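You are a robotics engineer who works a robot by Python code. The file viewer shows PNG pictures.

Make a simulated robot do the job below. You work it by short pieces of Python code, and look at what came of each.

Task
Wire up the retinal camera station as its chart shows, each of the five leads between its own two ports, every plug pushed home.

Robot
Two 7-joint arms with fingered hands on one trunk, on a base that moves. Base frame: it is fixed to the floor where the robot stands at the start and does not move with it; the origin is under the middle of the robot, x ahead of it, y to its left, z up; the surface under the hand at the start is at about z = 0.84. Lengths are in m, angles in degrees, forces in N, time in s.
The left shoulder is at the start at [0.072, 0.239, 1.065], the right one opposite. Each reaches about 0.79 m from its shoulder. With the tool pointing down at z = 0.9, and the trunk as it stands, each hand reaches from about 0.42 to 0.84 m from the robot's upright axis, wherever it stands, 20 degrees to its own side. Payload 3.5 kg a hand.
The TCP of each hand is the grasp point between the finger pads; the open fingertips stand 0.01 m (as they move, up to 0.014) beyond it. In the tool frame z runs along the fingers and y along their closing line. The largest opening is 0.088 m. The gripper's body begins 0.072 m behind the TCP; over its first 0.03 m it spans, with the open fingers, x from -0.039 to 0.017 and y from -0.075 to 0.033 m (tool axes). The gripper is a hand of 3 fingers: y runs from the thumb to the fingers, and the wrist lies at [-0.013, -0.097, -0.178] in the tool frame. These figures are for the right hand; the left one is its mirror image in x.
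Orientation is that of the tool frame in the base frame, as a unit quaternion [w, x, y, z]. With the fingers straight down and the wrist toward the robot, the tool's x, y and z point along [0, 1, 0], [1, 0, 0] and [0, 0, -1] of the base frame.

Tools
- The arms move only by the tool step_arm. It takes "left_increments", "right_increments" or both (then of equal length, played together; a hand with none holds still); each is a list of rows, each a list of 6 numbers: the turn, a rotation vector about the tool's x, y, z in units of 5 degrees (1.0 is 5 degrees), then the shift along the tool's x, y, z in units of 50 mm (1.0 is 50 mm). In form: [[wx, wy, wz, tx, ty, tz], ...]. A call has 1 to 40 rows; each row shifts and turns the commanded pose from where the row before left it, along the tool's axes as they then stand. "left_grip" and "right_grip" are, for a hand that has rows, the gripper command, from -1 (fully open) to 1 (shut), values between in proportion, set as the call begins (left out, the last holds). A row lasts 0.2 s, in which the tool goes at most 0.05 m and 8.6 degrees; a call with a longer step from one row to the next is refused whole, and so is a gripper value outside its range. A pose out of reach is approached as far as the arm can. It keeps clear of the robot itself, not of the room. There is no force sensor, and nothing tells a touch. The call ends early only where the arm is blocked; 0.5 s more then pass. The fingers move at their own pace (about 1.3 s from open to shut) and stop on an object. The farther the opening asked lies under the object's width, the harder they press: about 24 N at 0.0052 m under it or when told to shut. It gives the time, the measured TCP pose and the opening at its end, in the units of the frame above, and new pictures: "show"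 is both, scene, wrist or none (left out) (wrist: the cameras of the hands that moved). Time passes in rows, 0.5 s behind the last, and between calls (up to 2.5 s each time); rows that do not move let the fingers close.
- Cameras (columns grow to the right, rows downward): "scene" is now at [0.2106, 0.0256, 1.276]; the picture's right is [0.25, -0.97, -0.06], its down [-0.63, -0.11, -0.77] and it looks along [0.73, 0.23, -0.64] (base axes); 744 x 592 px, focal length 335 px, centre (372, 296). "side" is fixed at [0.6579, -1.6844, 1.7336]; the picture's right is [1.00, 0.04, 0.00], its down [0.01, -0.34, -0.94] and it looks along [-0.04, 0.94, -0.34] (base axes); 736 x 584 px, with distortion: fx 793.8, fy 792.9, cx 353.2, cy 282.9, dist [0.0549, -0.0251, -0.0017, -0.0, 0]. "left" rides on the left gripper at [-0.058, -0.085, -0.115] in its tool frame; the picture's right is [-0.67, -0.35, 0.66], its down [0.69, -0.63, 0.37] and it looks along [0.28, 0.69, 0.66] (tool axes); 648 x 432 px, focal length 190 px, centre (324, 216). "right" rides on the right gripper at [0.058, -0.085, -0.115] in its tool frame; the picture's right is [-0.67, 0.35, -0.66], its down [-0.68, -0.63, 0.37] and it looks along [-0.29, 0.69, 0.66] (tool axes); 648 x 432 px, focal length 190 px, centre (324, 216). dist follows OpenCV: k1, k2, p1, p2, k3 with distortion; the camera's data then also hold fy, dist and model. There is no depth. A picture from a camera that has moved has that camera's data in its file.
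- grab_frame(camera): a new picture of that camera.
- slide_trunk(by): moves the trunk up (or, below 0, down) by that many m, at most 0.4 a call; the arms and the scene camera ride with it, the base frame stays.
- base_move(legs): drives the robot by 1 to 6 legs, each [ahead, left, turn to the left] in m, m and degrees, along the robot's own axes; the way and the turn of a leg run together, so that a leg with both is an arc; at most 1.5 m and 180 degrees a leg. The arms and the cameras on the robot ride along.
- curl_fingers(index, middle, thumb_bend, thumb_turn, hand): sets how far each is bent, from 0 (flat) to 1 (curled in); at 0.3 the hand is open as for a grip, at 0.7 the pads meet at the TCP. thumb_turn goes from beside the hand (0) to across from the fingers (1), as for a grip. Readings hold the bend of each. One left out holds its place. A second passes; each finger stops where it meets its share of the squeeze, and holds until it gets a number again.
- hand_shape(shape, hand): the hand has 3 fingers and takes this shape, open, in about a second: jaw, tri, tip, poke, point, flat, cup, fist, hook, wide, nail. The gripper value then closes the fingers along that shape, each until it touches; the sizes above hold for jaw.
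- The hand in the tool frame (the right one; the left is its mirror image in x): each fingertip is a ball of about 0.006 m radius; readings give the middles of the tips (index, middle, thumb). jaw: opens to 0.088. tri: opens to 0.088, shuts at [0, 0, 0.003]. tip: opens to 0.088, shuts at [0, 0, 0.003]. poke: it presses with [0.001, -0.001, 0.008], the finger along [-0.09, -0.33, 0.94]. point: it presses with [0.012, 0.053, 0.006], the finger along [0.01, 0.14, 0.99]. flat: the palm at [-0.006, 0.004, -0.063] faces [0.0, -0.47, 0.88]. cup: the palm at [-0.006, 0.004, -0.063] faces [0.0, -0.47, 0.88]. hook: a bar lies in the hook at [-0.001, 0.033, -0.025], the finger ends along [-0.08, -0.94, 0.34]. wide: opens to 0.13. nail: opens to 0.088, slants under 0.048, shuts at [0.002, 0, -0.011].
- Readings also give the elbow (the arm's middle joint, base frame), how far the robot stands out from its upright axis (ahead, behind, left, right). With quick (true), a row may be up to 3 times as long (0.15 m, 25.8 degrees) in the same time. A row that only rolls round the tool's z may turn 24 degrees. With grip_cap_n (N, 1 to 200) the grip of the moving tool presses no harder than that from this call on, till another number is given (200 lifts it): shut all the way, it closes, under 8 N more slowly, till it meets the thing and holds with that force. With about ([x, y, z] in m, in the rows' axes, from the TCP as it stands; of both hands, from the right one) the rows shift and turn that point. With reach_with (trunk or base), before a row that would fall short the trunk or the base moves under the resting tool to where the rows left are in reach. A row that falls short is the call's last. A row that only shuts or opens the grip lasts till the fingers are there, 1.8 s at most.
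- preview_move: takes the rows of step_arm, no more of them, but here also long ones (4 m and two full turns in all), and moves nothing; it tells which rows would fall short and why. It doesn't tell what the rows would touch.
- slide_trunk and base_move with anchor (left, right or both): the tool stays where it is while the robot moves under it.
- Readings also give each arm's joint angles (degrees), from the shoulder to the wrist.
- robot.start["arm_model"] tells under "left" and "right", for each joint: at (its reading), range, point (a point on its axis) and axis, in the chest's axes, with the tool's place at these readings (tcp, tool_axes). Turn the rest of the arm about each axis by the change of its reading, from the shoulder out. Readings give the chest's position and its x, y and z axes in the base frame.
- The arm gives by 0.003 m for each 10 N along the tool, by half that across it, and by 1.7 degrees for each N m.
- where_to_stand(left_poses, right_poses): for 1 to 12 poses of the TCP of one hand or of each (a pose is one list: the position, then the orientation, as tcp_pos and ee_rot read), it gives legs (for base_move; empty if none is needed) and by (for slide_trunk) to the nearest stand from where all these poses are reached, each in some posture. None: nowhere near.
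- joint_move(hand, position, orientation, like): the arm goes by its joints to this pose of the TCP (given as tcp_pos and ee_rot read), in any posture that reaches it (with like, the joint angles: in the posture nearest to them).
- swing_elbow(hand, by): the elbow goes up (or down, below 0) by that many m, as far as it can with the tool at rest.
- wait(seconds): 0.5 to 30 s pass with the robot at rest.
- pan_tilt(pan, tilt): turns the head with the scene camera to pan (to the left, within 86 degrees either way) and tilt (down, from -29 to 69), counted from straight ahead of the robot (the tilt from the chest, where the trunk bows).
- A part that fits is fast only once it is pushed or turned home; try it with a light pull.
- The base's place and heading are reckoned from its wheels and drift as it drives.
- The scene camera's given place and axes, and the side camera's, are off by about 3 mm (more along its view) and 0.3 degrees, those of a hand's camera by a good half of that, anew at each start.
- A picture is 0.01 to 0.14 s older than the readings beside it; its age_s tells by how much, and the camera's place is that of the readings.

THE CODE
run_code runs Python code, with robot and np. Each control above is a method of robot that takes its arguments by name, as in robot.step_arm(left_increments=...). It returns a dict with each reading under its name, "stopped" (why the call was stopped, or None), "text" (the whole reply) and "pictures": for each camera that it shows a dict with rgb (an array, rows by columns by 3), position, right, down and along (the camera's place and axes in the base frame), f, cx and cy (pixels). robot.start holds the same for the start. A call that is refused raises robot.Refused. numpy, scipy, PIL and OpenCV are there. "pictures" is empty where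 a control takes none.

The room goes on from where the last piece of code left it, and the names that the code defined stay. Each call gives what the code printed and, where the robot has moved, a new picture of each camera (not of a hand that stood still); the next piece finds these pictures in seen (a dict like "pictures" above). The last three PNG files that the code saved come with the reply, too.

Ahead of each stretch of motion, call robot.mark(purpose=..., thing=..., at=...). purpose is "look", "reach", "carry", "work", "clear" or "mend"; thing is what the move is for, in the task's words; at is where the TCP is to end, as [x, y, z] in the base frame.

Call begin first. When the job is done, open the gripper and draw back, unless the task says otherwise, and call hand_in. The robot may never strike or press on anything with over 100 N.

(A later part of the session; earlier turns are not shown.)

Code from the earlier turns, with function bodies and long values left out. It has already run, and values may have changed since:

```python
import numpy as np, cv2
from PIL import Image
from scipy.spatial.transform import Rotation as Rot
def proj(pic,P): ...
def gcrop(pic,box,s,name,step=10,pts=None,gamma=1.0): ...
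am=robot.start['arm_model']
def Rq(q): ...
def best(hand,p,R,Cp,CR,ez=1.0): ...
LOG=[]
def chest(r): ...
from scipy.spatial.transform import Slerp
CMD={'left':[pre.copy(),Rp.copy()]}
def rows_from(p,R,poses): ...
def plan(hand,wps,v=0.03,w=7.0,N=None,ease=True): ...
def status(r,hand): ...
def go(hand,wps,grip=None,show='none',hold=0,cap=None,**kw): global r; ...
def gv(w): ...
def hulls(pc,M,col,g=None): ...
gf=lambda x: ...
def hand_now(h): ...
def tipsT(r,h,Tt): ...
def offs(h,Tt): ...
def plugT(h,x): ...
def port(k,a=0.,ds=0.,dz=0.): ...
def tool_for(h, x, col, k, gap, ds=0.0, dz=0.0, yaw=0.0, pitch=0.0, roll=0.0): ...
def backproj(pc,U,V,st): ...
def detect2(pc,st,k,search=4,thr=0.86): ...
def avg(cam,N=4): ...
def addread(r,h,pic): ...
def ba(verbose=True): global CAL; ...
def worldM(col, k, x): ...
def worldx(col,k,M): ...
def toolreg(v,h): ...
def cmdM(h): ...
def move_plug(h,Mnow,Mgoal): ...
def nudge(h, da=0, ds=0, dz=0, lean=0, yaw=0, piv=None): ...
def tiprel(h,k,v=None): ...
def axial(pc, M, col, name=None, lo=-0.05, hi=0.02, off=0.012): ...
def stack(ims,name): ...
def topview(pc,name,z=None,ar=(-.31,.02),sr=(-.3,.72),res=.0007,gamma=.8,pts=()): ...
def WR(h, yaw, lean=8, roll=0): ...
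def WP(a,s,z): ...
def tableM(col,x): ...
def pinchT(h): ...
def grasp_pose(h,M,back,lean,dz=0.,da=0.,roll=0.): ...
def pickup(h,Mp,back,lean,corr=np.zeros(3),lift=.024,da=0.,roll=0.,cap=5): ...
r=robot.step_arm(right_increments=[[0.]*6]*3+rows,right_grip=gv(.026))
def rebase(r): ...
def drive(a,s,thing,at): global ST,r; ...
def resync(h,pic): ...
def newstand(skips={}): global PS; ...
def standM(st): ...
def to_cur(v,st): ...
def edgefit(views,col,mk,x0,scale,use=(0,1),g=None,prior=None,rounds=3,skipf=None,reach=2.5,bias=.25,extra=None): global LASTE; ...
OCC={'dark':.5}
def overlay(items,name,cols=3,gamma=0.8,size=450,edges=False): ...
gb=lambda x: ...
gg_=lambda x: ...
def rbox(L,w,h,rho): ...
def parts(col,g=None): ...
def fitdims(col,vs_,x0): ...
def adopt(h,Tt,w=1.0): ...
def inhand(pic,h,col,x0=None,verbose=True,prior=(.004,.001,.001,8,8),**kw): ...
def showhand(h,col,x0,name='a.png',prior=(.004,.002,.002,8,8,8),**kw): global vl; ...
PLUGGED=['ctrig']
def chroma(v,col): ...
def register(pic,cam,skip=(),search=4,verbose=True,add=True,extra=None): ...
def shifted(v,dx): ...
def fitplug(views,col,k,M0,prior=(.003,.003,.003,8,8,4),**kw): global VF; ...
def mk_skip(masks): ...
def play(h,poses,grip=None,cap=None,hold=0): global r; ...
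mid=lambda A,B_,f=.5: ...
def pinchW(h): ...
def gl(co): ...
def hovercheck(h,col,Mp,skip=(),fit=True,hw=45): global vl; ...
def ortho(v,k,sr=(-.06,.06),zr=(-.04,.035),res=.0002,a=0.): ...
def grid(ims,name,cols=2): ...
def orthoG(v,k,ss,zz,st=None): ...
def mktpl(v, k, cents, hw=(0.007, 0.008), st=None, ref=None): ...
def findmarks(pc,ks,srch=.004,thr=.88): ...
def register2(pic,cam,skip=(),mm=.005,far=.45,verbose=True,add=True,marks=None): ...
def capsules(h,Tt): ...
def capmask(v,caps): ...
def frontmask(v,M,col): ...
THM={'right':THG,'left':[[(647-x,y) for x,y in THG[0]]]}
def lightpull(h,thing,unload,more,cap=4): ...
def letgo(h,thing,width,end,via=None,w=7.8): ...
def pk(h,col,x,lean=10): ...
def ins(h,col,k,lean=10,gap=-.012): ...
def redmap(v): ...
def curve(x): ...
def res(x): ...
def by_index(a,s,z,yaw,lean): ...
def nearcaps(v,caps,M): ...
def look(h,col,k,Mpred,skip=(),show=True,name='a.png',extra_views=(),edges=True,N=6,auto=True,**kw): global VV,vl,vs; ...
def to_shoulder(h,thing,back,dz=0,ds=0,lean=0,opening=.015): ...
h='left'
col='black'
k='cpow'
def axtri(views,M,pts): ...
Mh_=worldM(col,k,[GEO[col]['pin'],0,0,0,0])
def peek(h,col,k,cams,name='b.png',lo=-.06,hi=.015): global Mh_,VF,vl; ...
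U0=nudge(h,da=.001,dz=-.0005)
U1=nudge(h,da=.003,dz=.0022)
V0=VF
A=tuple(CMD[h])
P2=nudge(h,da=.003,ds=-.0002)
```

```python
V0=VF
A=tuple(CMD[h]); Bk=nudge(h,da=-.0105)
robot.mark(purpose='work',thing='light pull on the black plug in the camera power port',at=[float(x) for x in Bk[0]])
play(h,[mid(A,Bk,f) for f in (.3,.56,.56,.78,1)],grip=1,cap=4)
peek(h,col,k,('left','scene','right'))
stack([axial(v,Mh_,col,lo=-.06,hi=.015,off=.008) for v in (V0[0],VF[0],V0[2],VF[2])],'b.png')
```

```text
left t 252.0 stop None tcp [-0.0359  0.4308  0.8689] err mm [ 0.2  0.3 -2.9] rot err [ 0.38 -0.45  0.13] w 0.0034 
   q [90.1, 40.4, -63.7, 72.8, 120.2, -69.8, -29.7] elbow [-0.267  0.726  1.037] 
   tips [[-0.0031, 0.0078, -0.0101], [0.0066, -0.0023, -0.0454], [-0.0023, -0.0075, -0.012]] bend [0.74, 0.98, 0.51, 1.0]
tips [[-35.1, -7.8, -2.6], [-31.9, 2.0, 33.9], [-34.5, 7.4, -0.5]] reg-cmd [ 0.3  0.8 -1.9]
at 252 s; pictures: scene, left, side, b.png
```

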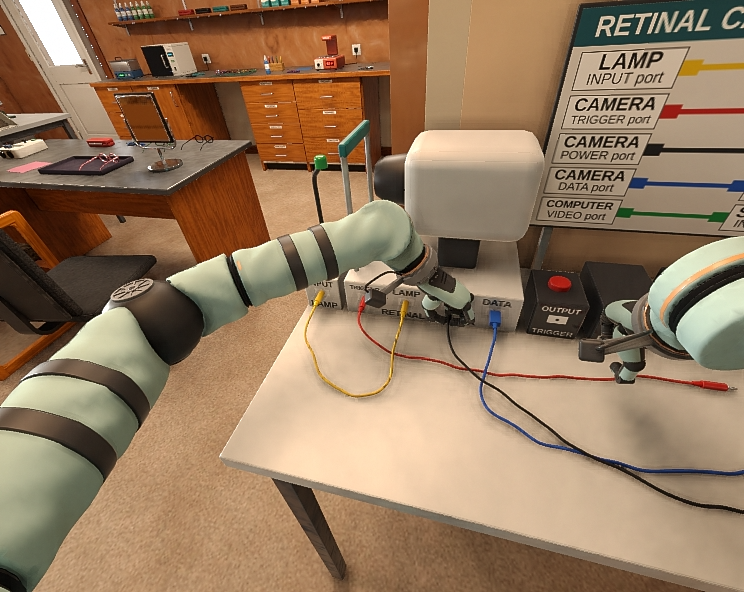

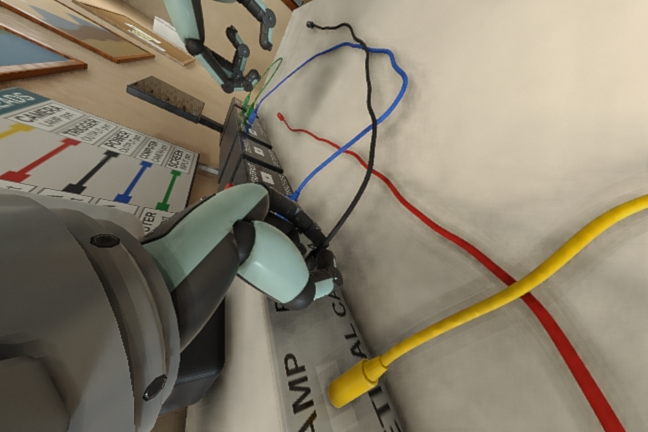

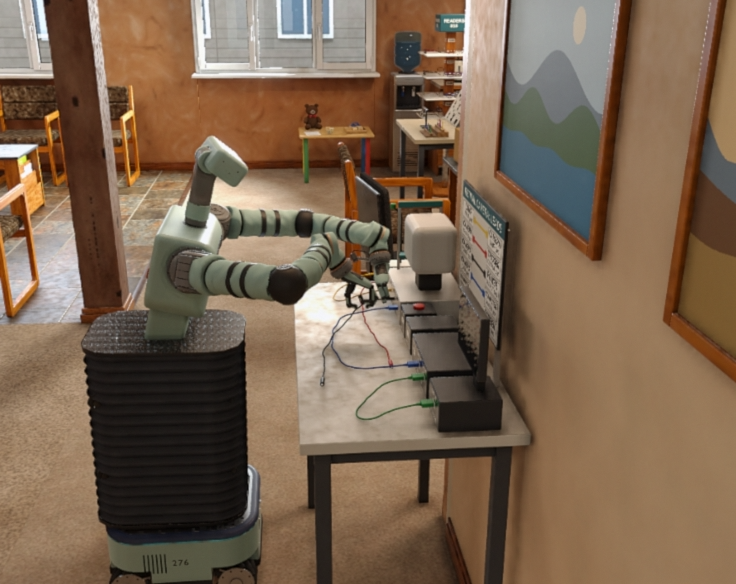

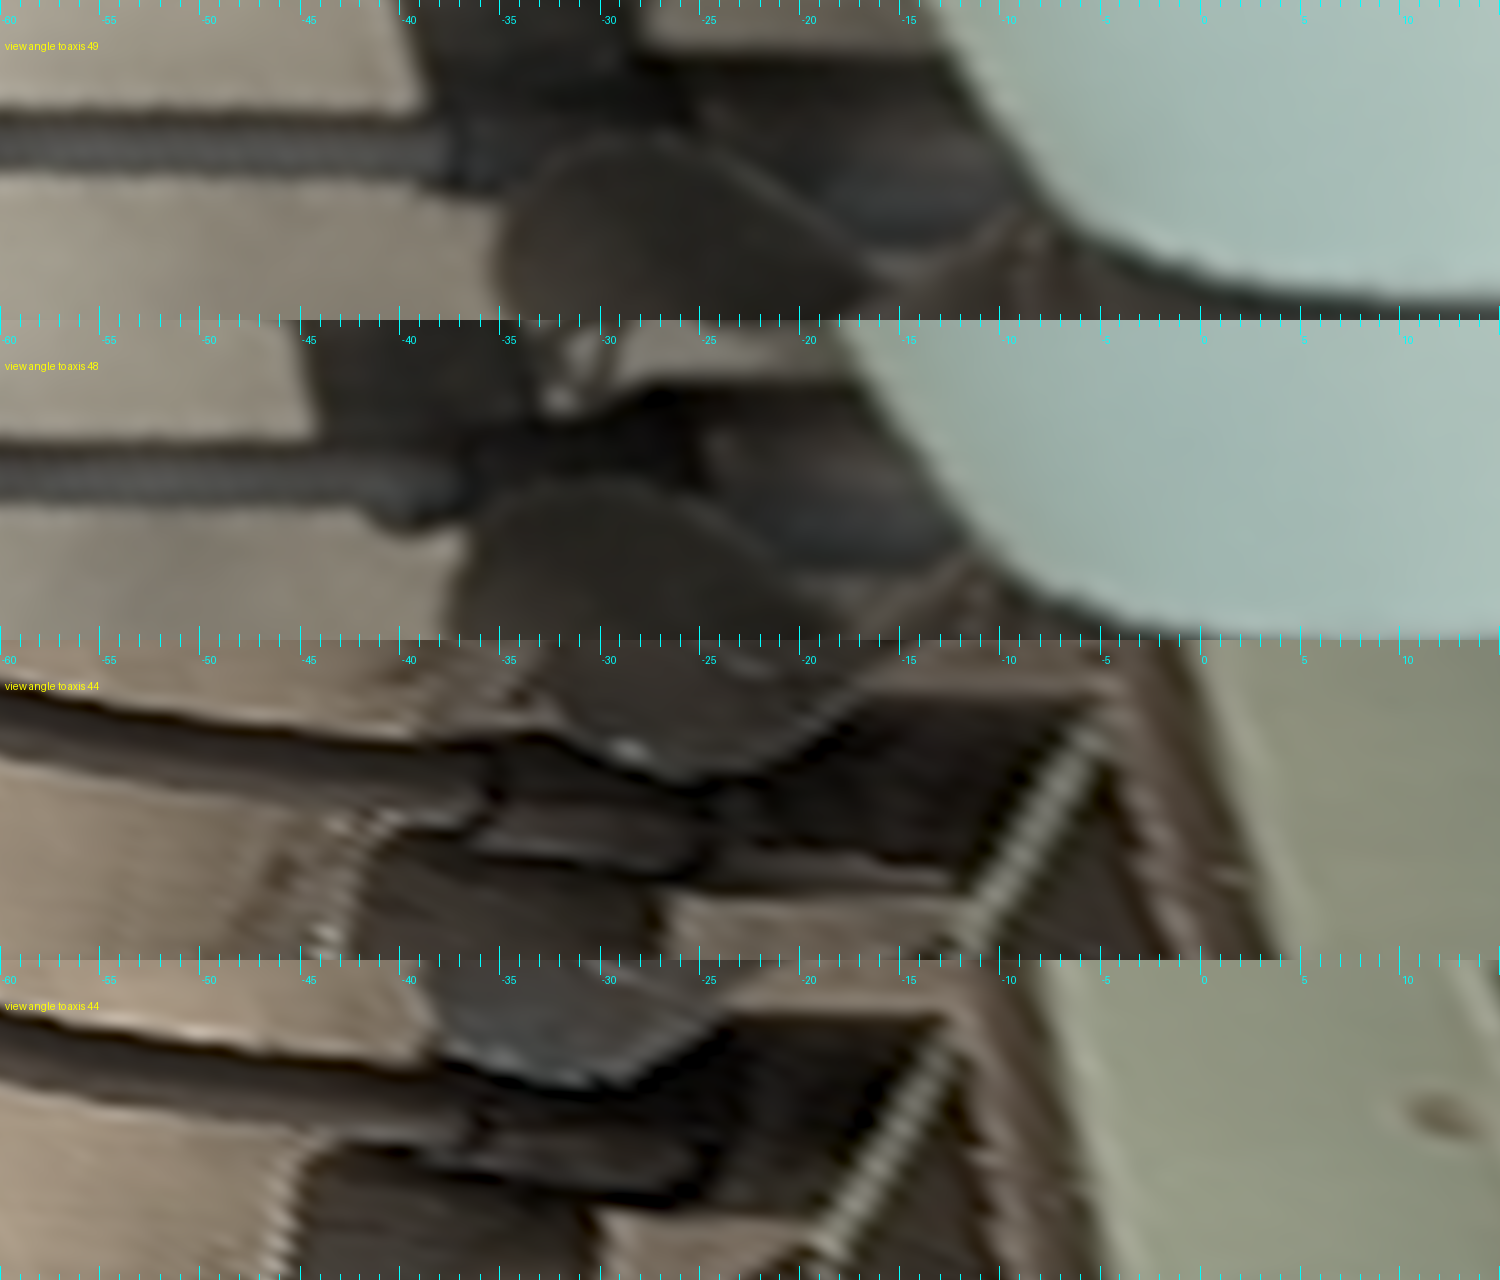

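```python
L0=[L_ for L_ in LOG if abs(L_['clock']-201.0)<.06][0]
Rl=Rq(L0['left_ee_rot'])
for yaw in (-90,90,-60,60,0):
    print(yaw,np.degrees(Rot.from_matrix(WR('left',yaw,8).T@Rl).magnitude()), np.degrees(Rot.from_matrix(WR('right',yaw,8).T@CMD['right'][1]).magnitude()))
print(r['head pan, tilt'],r['robot x, y, heading'],r['chest position'])
pl=register2(avg('left',4),'left',skip=tuple(PLUGGED)+('cpow',),verbose=False,add=False)
topview(pl,'a.png',ar=(-.33,.02),sr=(-.2,.5))
psd=avg('side',4)
gcrop(psd,(290,280,450,440),6,'b.png')
gcrop(pl,(270,0,430,130),6,'c.png')
```

```text
-90 179.73800135733293 5.728137694381187e-15
90 0.4180831078452428 180.0
-60 150.26212267218366 30.000000000000018
60 30.263712537324945 150.0
0 90.26246075328184 90.0
[14.7, 26.2] [0.0361, 0.4109, 7.1] [0.0843, 0.4189, 1.0653]
at 252 s; pictures: a.png, b.png, c.png
```

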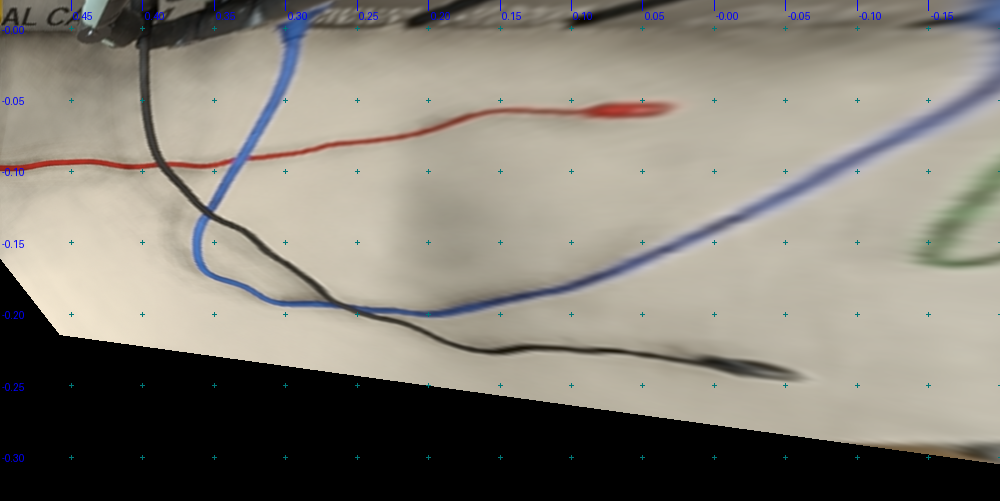

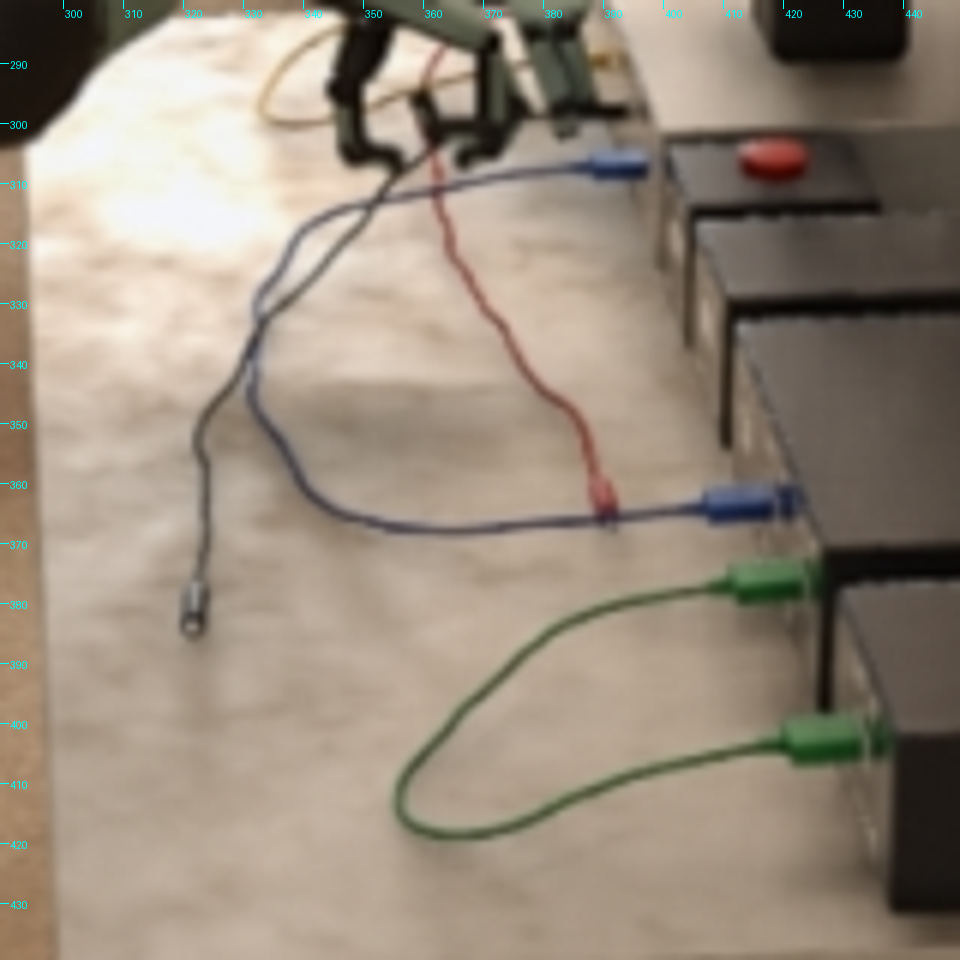

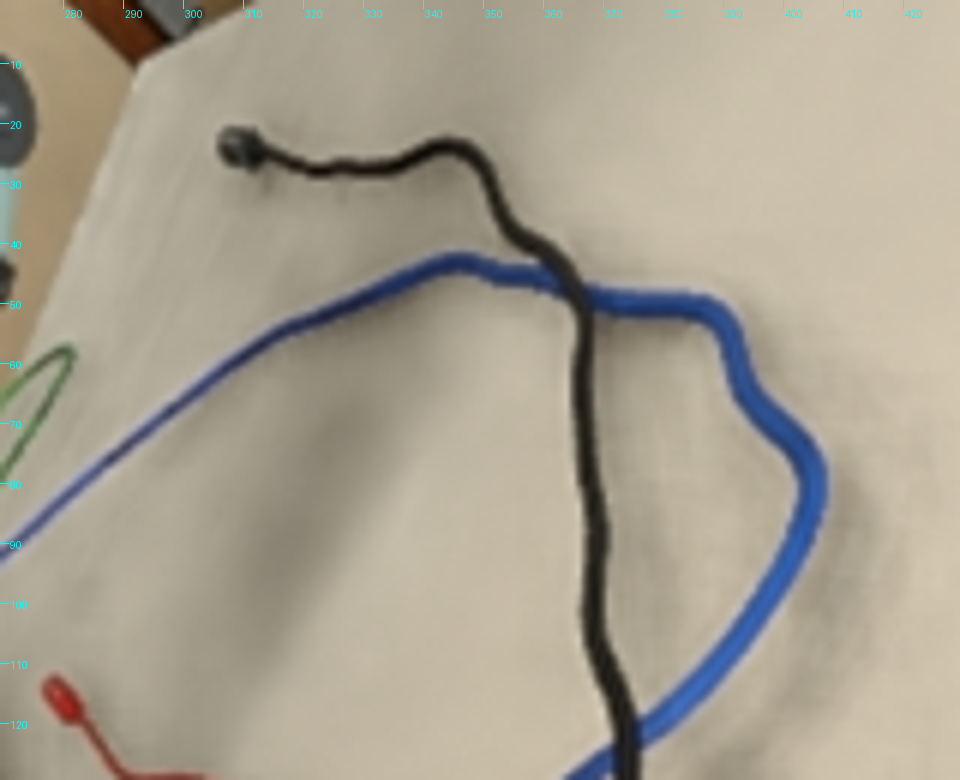

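```python
Cp,CR=chest(r)
for nm,p,R in [('redpick',WP(-.056,.073,.837),WR('right',-90,8)),('blackpick',WP(-.238,-.012,.837),WR('right',-97,8)),('trig',WP(-.035,.268,.873),WR('right',0,8)),('pow',WP(-.035,.168,.873),WR('right',0,8))]:
    print(nm,best('right',p,R,Cp,CR))
print(np.array(am['right']['range']).tolist())
print(r['right_joint angles'])
for L_ in LOG:
    if L_['clock'] in (71.1,86.8,110.0,204.4,212.7,120.8,97.4): print(L_['clock'],L_['right_joint angles'])
sv=dict(CMD); 
rows=[]; p0,R0=CMD['right']
seq=[(WP(-.056,.073,.86),WR('right',-90,8)),(WP(-.056,.073,.837),WR('right',-90,8)),(WP(-.1,.17,.89),WR('right',-45,8)),(WP(-.035,.268,.873),WR('right',0,8)),(WP(-.15,.15,.92),WR('right',-45,8)),(WP(-.238,-.012,.86),WR('right',-97,8)),(WP(-.238,-.012,.837),WR('right',-97,8)),(WP(-.15,.1,.9),WR('right',-45,8)),(WP(-.035,.168,.873),WR('right',0,8))]
rows=rows_from(p0,R0,seq); print(robot.preview_move(right_increments=rows)['text'])
```

```text
redpick (array([ 56,  71, -38, 103,  73, -84,  66]), array([-0.394, -0.082,  1.   ]), 41)
blackpick (array([ 115,  118, -125,  135,   58,  -56,   80]), array([-0.559, -0.125,  1.142]), 8)
trig (array([ 76,  48, -43,  75, 123, -89, -31]), array([-0.295,  0.023,  0.998]), 40)
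pow (array([ 71,  56, -36,  71, 131, -97, -40]), array([-0.322, -0.017,  0.999]), 33)
[[-66.0, 170.0], [-23.0, 147.0], [-147.0, 147.0], [2.0, 144.0], [-164.0, 164.0], [-164.0, 164.0], [-172.0, 172.0]]
[93.5, 67.6, -67.0, 121.8, 92.4, -105.7, 106.6]
71.1 [43.0, 69.4, -24.3, 110.6, 76.6, -82.6, 56.1]
86.8 [80.7, 31.1, -60.6, 101.1, 76.0, -120.2, 112.0]
97.4 [82.3, 26.7, -43.7, 71.4, 103.1, -84.8, -19.0]
110.0 [97.1, 29.0, -80.4, 112.0, 96.8, -130.3, 146.0]
120.8 [72.6, 56.4, -45.0, 82.2, 121.9, -77.4, -37.6]
204.4 [86.9, 38.2, -72.5, 120.9, 73.8, -104.9, 99.1]
212.7 [93.4, 14.9, -50.9, 48.7, 108.2, -78.1, -24.9]
every row is in reach
right fingertips at the last pose, as now bent (base frame): [[0.677, 0.269, 0.883], [0.685, 0.25, 0.913], [0.681, 0.236, 0.884]]
at 252 s; pictures: scene, side
```

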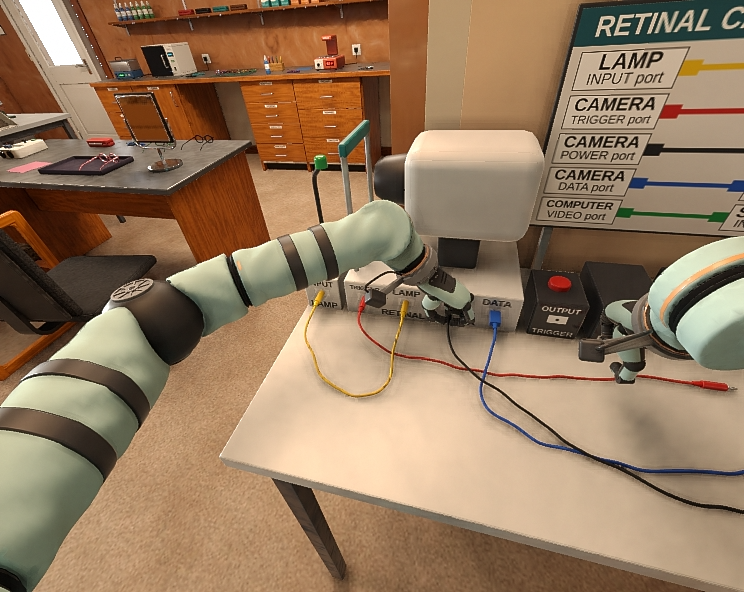

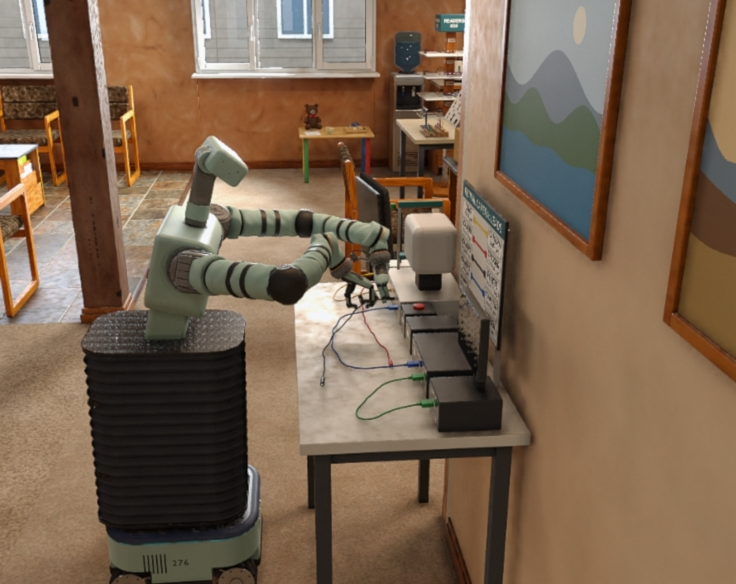

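```python
PLUGGED.append('cpow'); OCC['dark']=.4
vs=register2(avg('scene',6),'scene',skip=tuple(PLUGGED)); vr=register2(avg('right',4),'right',skip=tuple(PLUGGED)); vl=register2(avg('left',4),'left',skip=tuple(PLUGGED))
print(proj(vr,WP(-.056,.052,.845)),proj(vs,WP(-.056,.052,.845)))
xr=edgefit([vs],'red',lambda x,i:tableM('red',x),[-.056,.052,-90],[.001,.001,1],rounds=5,reach=3)
xr2=edgefit([vs,vl],'red',lambda x,i:tableM('red',x),list(xr),[.001,.001,1],rounds=5,reach=3)
Mp=tableM('red',xr2)
overlay([(vs,Mp,'red',30),(vl,Mp,'red',15)],'a.png',size=720,gamma=.7,edges=True)
Image.fromarray(vr['rgb'].astype(np.uint8)).save('b.png')
```

```text
scene before {'trig': [0.1, 0.2]} ['lamp[-16, 21] ncc 0.93 d [0.1, -0.8]', 'lamp[-17, -29] ncc 0.90 d [0.1, -0.4]', 'clamp[15, 20] ncc 0.88 d [-0.0, -0.7]', 'clamp[-14, 20] ncc 0.93 d [0.2, -0.6]', 'clamp[35, -29] ncc 0.91 d [-0.1, -0.3]', 'clamp[-18, -29] ncc 0.96 d [0.0, -0.5]', 'trig[19, 20] ncc 0.92 d [-0.0, -0.7]', 'trig[-19, 20] ncc 0.93 d [-0.1, -0.7]', 'trig[21, -29] ncc 0.92 d [-0.1, -0.6]'] after [[-0.1, 0.0], [-0.0, -0.1], [0.0, 0.1], [-0.0, -0.1], [0.1, -0.0], [-0.1, 0.1], [0.0, 0.0], [0.1, -0.1], [0.1, -0.0], [0.0, -0.0]] dx [ 0.1 -0.3 -0.   0.3 -0.1 -0.1]
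right before {'trig': [-0.4, -0.9]} ['cpow[-33, -29] ncc 0.94 d [1.0, 0.9]', 'trig[19, 20] ncc 0.98 d [1.3, 0.3]', 'trig[-19, 20] ncc 0.96 d [1.4, 0.4]', 'trig[21, -29] ncc 0.96 d [1.3, 0.4]', 'trig[-20, -29] ncc 0.93 d [1.3, 0.4]'] after [[0.0, -0.0], [-0.1, 0.1], [0.1, 0.0], [0.0, 0.1], [0.1, -0.0], [0.0, -0.0]] dx [ 0.4  1.   0.1 -0.7  0.6 -1. ]
left before {'trig': [0.4, -0.1]} ['clamp[-14, 20] ncc 0.95 d [0.2, -0.8]'] after [[0.0, 0.0], [-0.1, -0.0]] dx [-0.7  0.1  0.2 -0.3  0.1  0.4]
[358.92502605 304.66404734] [725.38852424 386.16780769]
edges [60] med 0.07 x [-0.0577, 0.0541, -89.5481] sd [0.0001, 0.0004, 0.438] bias [-0.15]
edges [60, 6] med 0.09 x [-0.0577, 0.0541, -89.5258] sd [0.0001, 0.0003, 0.4337] bias [-0.17 -0.13]
at 252 s; pictures: a.png, b.png
```

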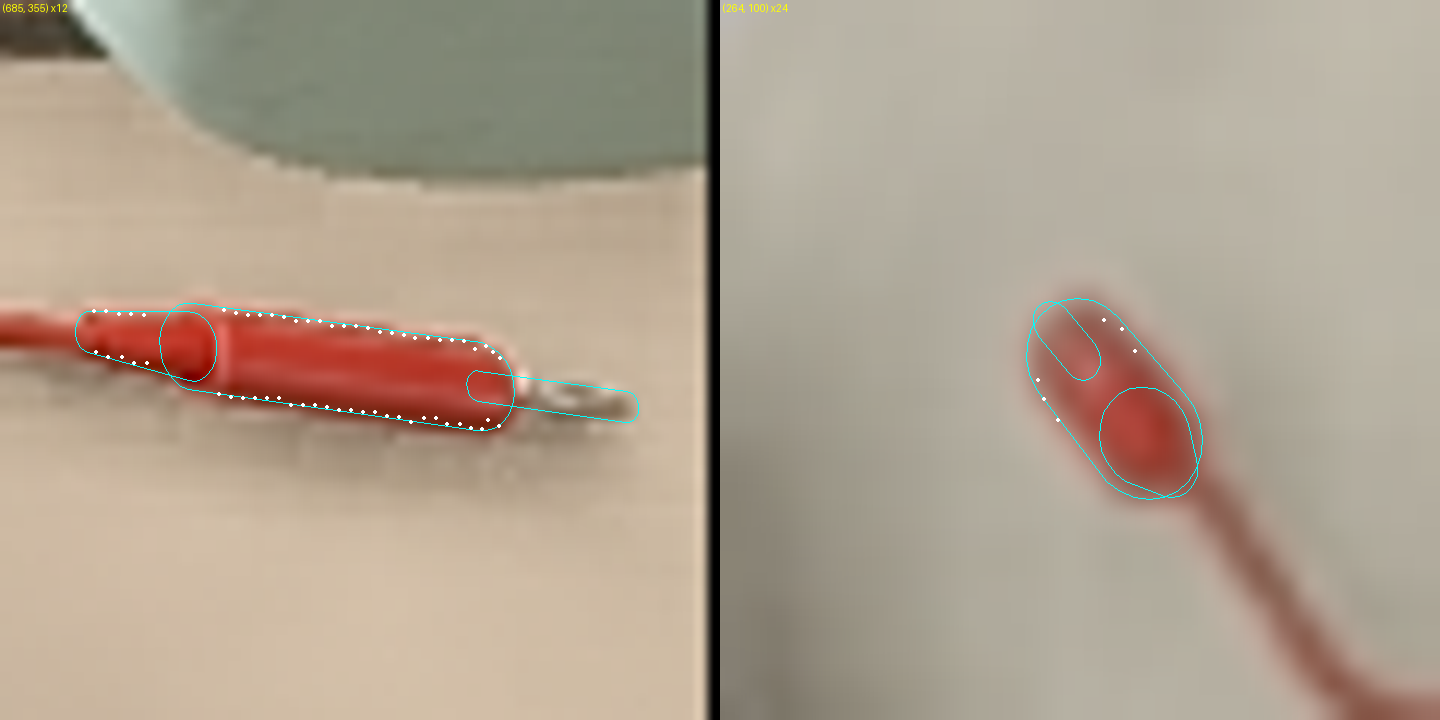

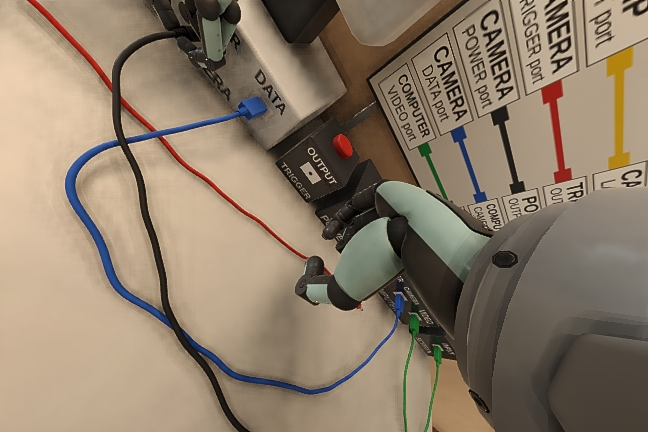

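```python
def play2(PL,PR,gl=None,gr=None,cap=None):
    global r
    m=max(len(PL),len(PR)); PL=PL+[PL[-1]]*(m-len(PL)); PR=PR+[PR[-1]]*(m-len(PR))
    a=dict(left_increments=rows_from(*CMD['left'],PL),right_increments=rows_from(*CMD['right'],PR))
    if gl is not None: a['left_grip']=float(gl)
    if gr is not None: a['right_grip']=float(gr)
    if cap is not None: a['grip_cap_n']=cap
    r=robot.step_arm(**a); LOG.append(r)
    for hh,P_ in (('left',PL),('right',PR)): CMD[hh]=[np.array(P_[-1][0]),np.array(P_[-1][1])]; status(r,hh)
    if r['stopped']: print(r['text'])
A=tuple(CMD['left']); W1=nudge('left',da=-.003,dz=.014); W2=nudge('left',da=-.025,dz=.04)
PL=[A,A,A]+plan('left',[W1,W2,(WP(-.125,.425,.93),WR('left',90,8))],w=7.8,v=.03)[1]
h='right'; col='red'; k='trig'; LEAN=7
pg,Rg=grasp_pose(h,Mp,.021,LEAN)
PR=plan('right',[(WP(-.075,.095,.885),Rg),(pg+[0,0,.018],Rg)],v=.022,N=11)[1]
print(len(PL),len(PR))
robot.mark(purpose='reach',thing='free plug of the red lead (left hand lets go of the black plug)',at=[float(x) for x in pg+[0,0,.018]])
play2(PL,PR,gl=gv(.021),cap=5)
Tt=hovercheck(h,col,Mp)
```

```text
18 11
left t 256.7 stop None tcp [-0.1332  0.4205  0.9268] err mm [-2.4  0.5 -3.2] rot err [ 0.68  0.26 -0.07] w 0.0211 
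   q [121.0, 40.5, -92.5, 106.9, 99.8, -97.8, 123.1] elbow [-0.275  0.681  1.184] 
   tips [[-0.0019, 0.0162, -0.0103], [0.0074, -0.0028, -0.0403], [-0.0009, -0.016, -0.012]] bend [0.71, 0.93, 0.5, 1.0]
right t 256.7 stop None tcp [-0.0611  0.0681  0.8534] err mm [ 0.3  1.  -0.4] rot err [-0.03  0.33 -0.21] w 0.0208 
   q [72.4, 80.7, -61.0, 104.4, 77.3, -70.7, 67.8] elbow [-0.394 -0.088  1.069] 
   tips [[0.0016, 0.0158, -0.0107], [-0.0079, -0.0039, -0.0406], [0.0015, -0.0172, -0.0115]] bend [0.71, 0.93, 0.5, 1.0]
right before {'pow': [-0.6, -0.3]} ['pow[18, 20] ncc 0.94 d [0.1, -0.3]', 'pow[23, -29] ncc 0.96 d [0.0, -0.4]', 'pow[-23, -29] ncc 0.94 d [0.1, -0.3]'] after [[0.1, 0.3], [-0.1, -0.1], [-0.1, -0.2], [-0.0, -0.1]] dx [ 0.3  0.2 -0.2  0.2 -0.1  0.4]
tips in plug frame mm [[-22.9, 16.9, 18.6], [-22.7, -16.1, 19.4]] reg-cmd [ 0.5  2.3 -0.2]
at 257 s; pictures: scene, right, left, side, a.png
```

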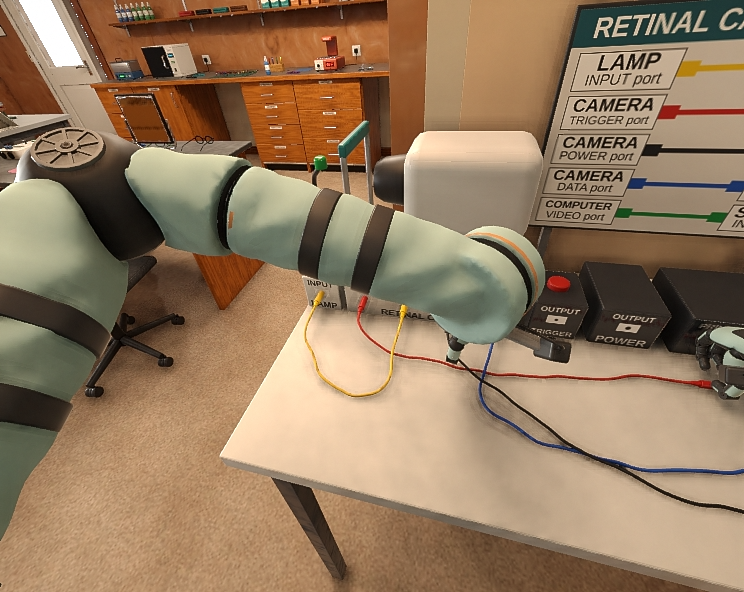

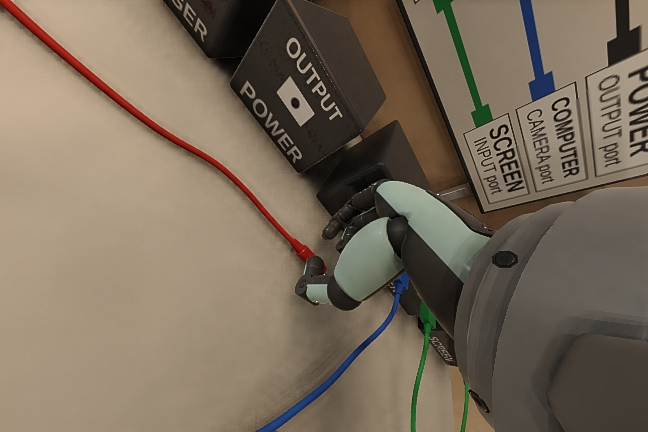

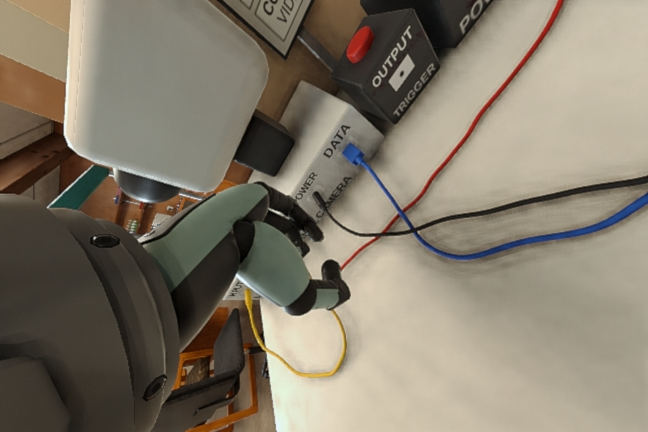

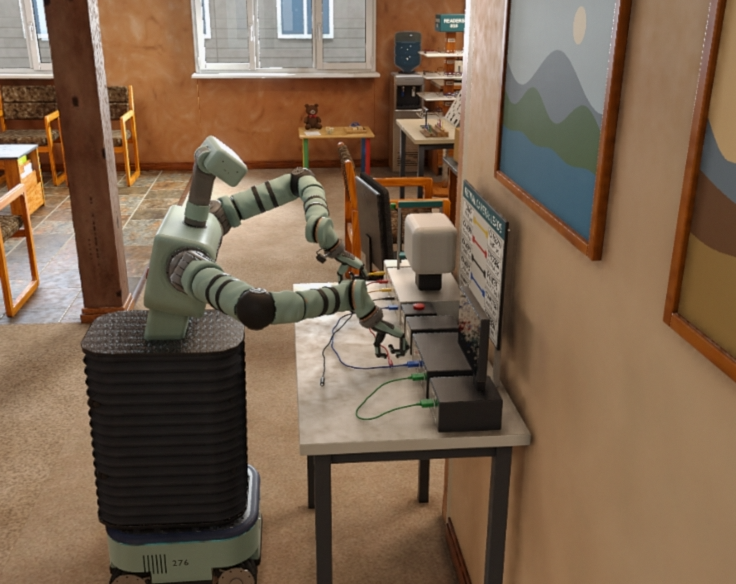

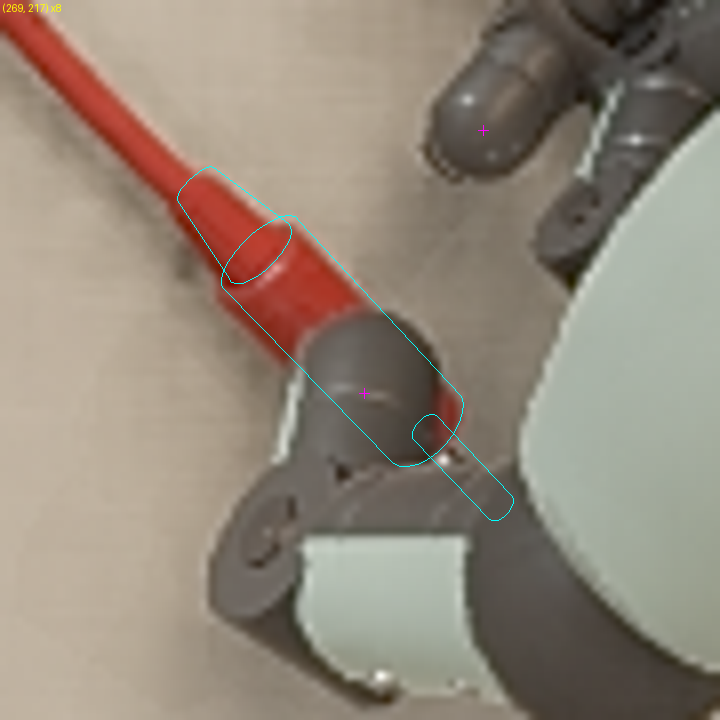

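```python
adopt(h,Tt,.7)
ea_=port('trig',1)-port('trig')
robot.mark(purpose='reach',thing='free plug of the red lead',at=[float(x) for x in pg])
pickup(h,Mp,.021,LEAN,corr=-.0007*ea_)
OCC['dark']=.1
xh=showhand(h,col,[.021,-.0018,-.009,0,-LEAN],skipf=mk_skip({0:THM[h]}))
print(xh)
```

```text
right t 257.8 stop None tcp [-0.0625  0.0661  0.8367] err mm [-0.3 -0.9  0.9] rot err [-0.03  0.33 -0.21] w 0.021 
   q [70.3, 80.0, -61.4, 104.1, 74.4, -68.7, 68.3] elbow [-0.396 -0.089  1.063] 
   tips [[0.0016, 0.0158, -0.0107], [-0.0079, -0.0039, -0.0406], [0.0015, -0.0172, -0.0115]] bend [0.71, 0.93, 0.5, 1.0]
right t 259.1 stop None tcp [-0.0626  0.066   0.8338] err mm [-0.5 -1.  -2. ] rot err [-0.03  0.33 -0.21] w 0.0089 
   q [70.3, 80.1, -61.4, 104.2, 74.4, -68.7, 68.3] elbow [-0.396 -0.089  1.063] 
   tips [[0.0026, 0.0078, -0.0108], [-0.0067, -0.003, -0.0424], [0.002, -0.0111, -0.012]] bend [0.75, 0.95, 0.5, 1.0]
right t 260.2 stop None tcp [-0.0622  0.0684  0.8593] err mm [-0.1  1.4 -0.5] rot err [-0.03  0.33 -0.21] w 0.0063 
   q [72.7, 81.2, -60.4, 104.9, 78.3, -71.6, 67.9] elbow [-0.396 -0.086  1.077] 
   tips [[0.0026, 0.0078, -0.0104], [-0.0071, -0.0026, -0.0485], [0.002, -0.0111, -0.012]] bend [0.74, 1.0, 0.5, 1.0]
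edges [48] med 0.12 x [0.0232, -0.0018, -0.0106, 0.1961, -4.7449] sd [0.0009, 0.0012, 0.0014, 4.0414, 4.9412] bias [0.3]
[ 2.31593544e-02 -1.79838947e-03 -1.06420550e-02  1.96115919e-01
 -4.74485131e+00]
at 260 s; pictures: scene, right, side, a.png
```

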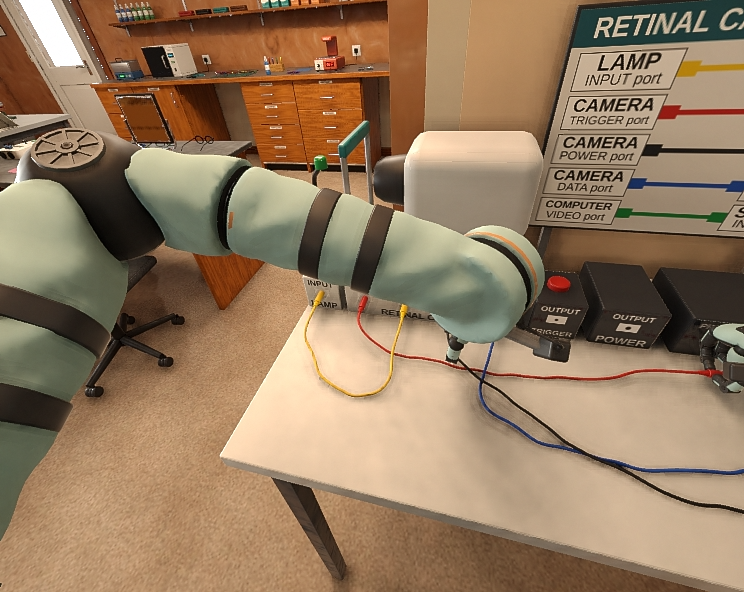

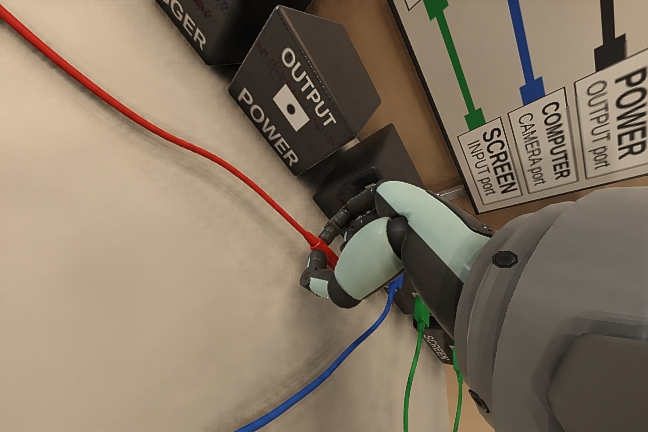

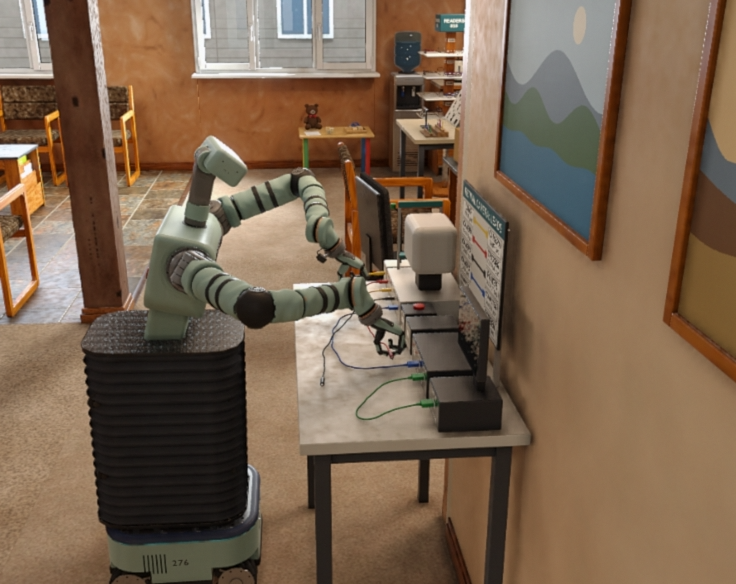

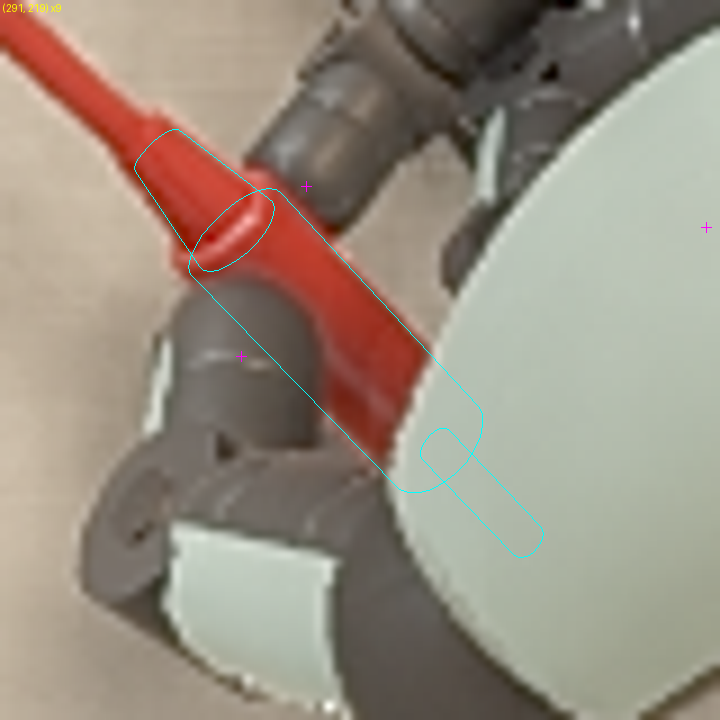

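```python
xh=np.array([.022,-.0018,-.0105,0,-5.5])
pe,Re=tool_for(h,xh,col,k,.011,dz=.0005)
sl=Slerp([0,1],Rot.from_matrix([CMD[h][1],Re]))
wps=[(WP(-.098,.105,.878),sl(.27).as_matrix()),(WP(-.14,.195,.884),sl(.72).as_matrix()),(WP(-.105,.258,.877),sl(.98).as_matrix()),(pe,Re)]
robot.mark(purpose='carry',thing='red lead plug to the trigger output',at=[float(x) for x in pe])
go(h,wps,v=.024,w=7.5,hold=1)
M,xw=look(h,col,k,worldM(col,k,[-.011,0,0,0,0]),extra_views=('left',))
```

```text
right t 263.8 stop None tcp [-0.0496  0.2647  0.8716] err mm [-0.6 -0.5 -0.4] rot err [-0.33  0.08 -0.07] w 0.0063 
   q [81.5, 53.3, -55.6, 76.2, 131.5, -81.3, -35.0] elbow [-0.298  0.013  1.034] 
   tips [[0.0026, 0.0078, -0.0104], [-0.0071, -0.0026, -0.0485], [0.002, -0.0111, -0.012]] bend [0.74, 1.0, 0.5, 1.0]
right before {} ['trig[-19, 20] ncc 0.94 d [-0.9, -0.2]', 'trig[-20, -29] ncc 0.91 d [-0.9, -0.0]', 'pow[23, -29] ncc 0.95 d [-1.0, -0.1]'] after [[0.1, 0.1], [-0.1, 0.0], [0.0, -0.1]] dx [ 0.4 -0.5  0.5  0.6  0.3  0.1]
   edges [48, 6, 26] med 0.19 bias [ 0.37 -0.13  0.41] cam chi [0.6, 0.2, 1.3]
   tip mm [-9.2  2.9 -1.8] yaw,pitch,roll [ 3.9 -1.4] sd [0.6 0.3 0.4] [0.3 0.4]
   in hand: front [-21.3   0.3  -6.9] axis [-0.991  0.064  0.12 ] reg-cmd [ 0.3 -0.1 -0.5] 
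   tips [[-47.3, 9.4, -0.1], [-41.3, -1.3, 38.7], [-46.8, -9.5, 1.4]]
at 264 s; pictures: scene, right, side, a.png
```

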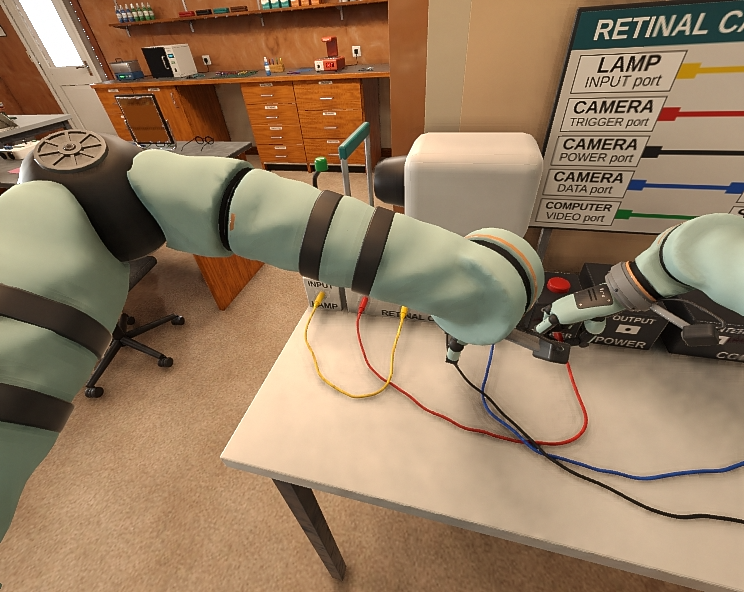

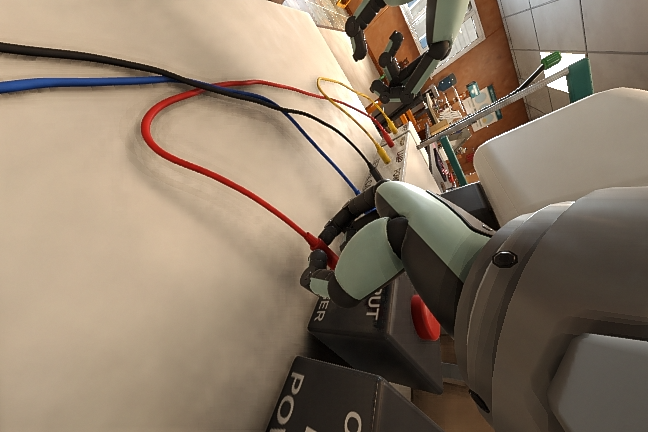

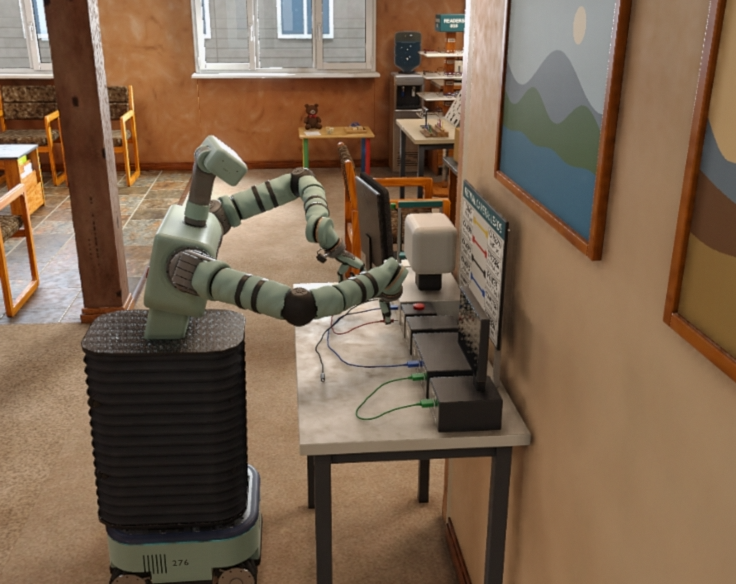

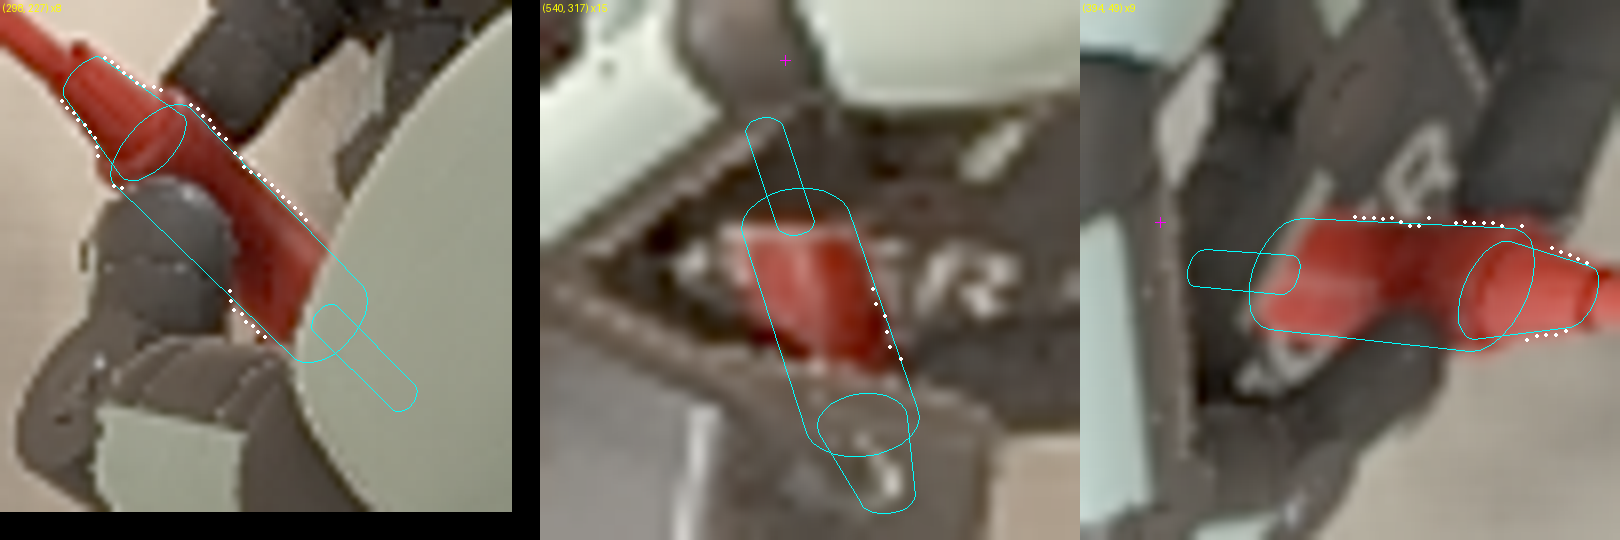

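```python
Mg=worldM(col,k,[-.003,-.0002,0.0002,0,.7]); P1=move_plug(h,M,Mg)
robot.mark(purpose='carry',thing='red lead plug to the trigger output',at=[float(x) for x in P1[0]])
go(h,[P1],N=3,hold=1)
M,xw=look(h,col,k,Mg,extra_views=('left',))
stack([axial(v,M,col,lo=-.05,hi=.025) for v in VF],'b.png')
```

```text
right t 265.0 stop None tcp [-0.0416  0.2628  0.871 ] err mm [ 0.9 -1.7 -1.7] rot err [-0.18 -0.21 -0.04] w 0.0064 
   q [80.9, 54.3, -55.4, 78.4, 126.6, -76.6, -32.6] elbow [-0.304  0.009  1.033] 
   tips [[0.0026, 0.0078, -0.0104], [-0.0071, -0.0026, -0.0485], [0.002, -0.0111, -0.012]] bend [0.74, 1.0, 0.5, 1.0]
right before {} ['pow[23, -29] ncc 0.95 d [1.2, 0.9]'] after [[-0.1, 0.0]] dx [-0.8  0.5 -0.6 -0.5 -0.4  0.3]
   edges [44, 5, 31] med 0.14 bias [ 0.18 -0.01  0.32] cam chi [0.7, 0.0, 1.1]
   tip mm [-3.2 -3.4  1.2] yaw,pitch,roll [-4.1  1.7] sd [0.7 0.4 0.6] [0.2 0.4]
   in hand: front [-20.3  -1.6  -7.7] axis [-0.994 -0.008  0.107] reg-cmd [ 1.4 -0.6 -0.6] 
   tips [[-39.6, 8.4, 0.3], [-35.9, -2.5, 39.3], [-40.4, -10.5, 1.9]]
at 265 s; pictures: scene, right, side, a.png, b.png
```

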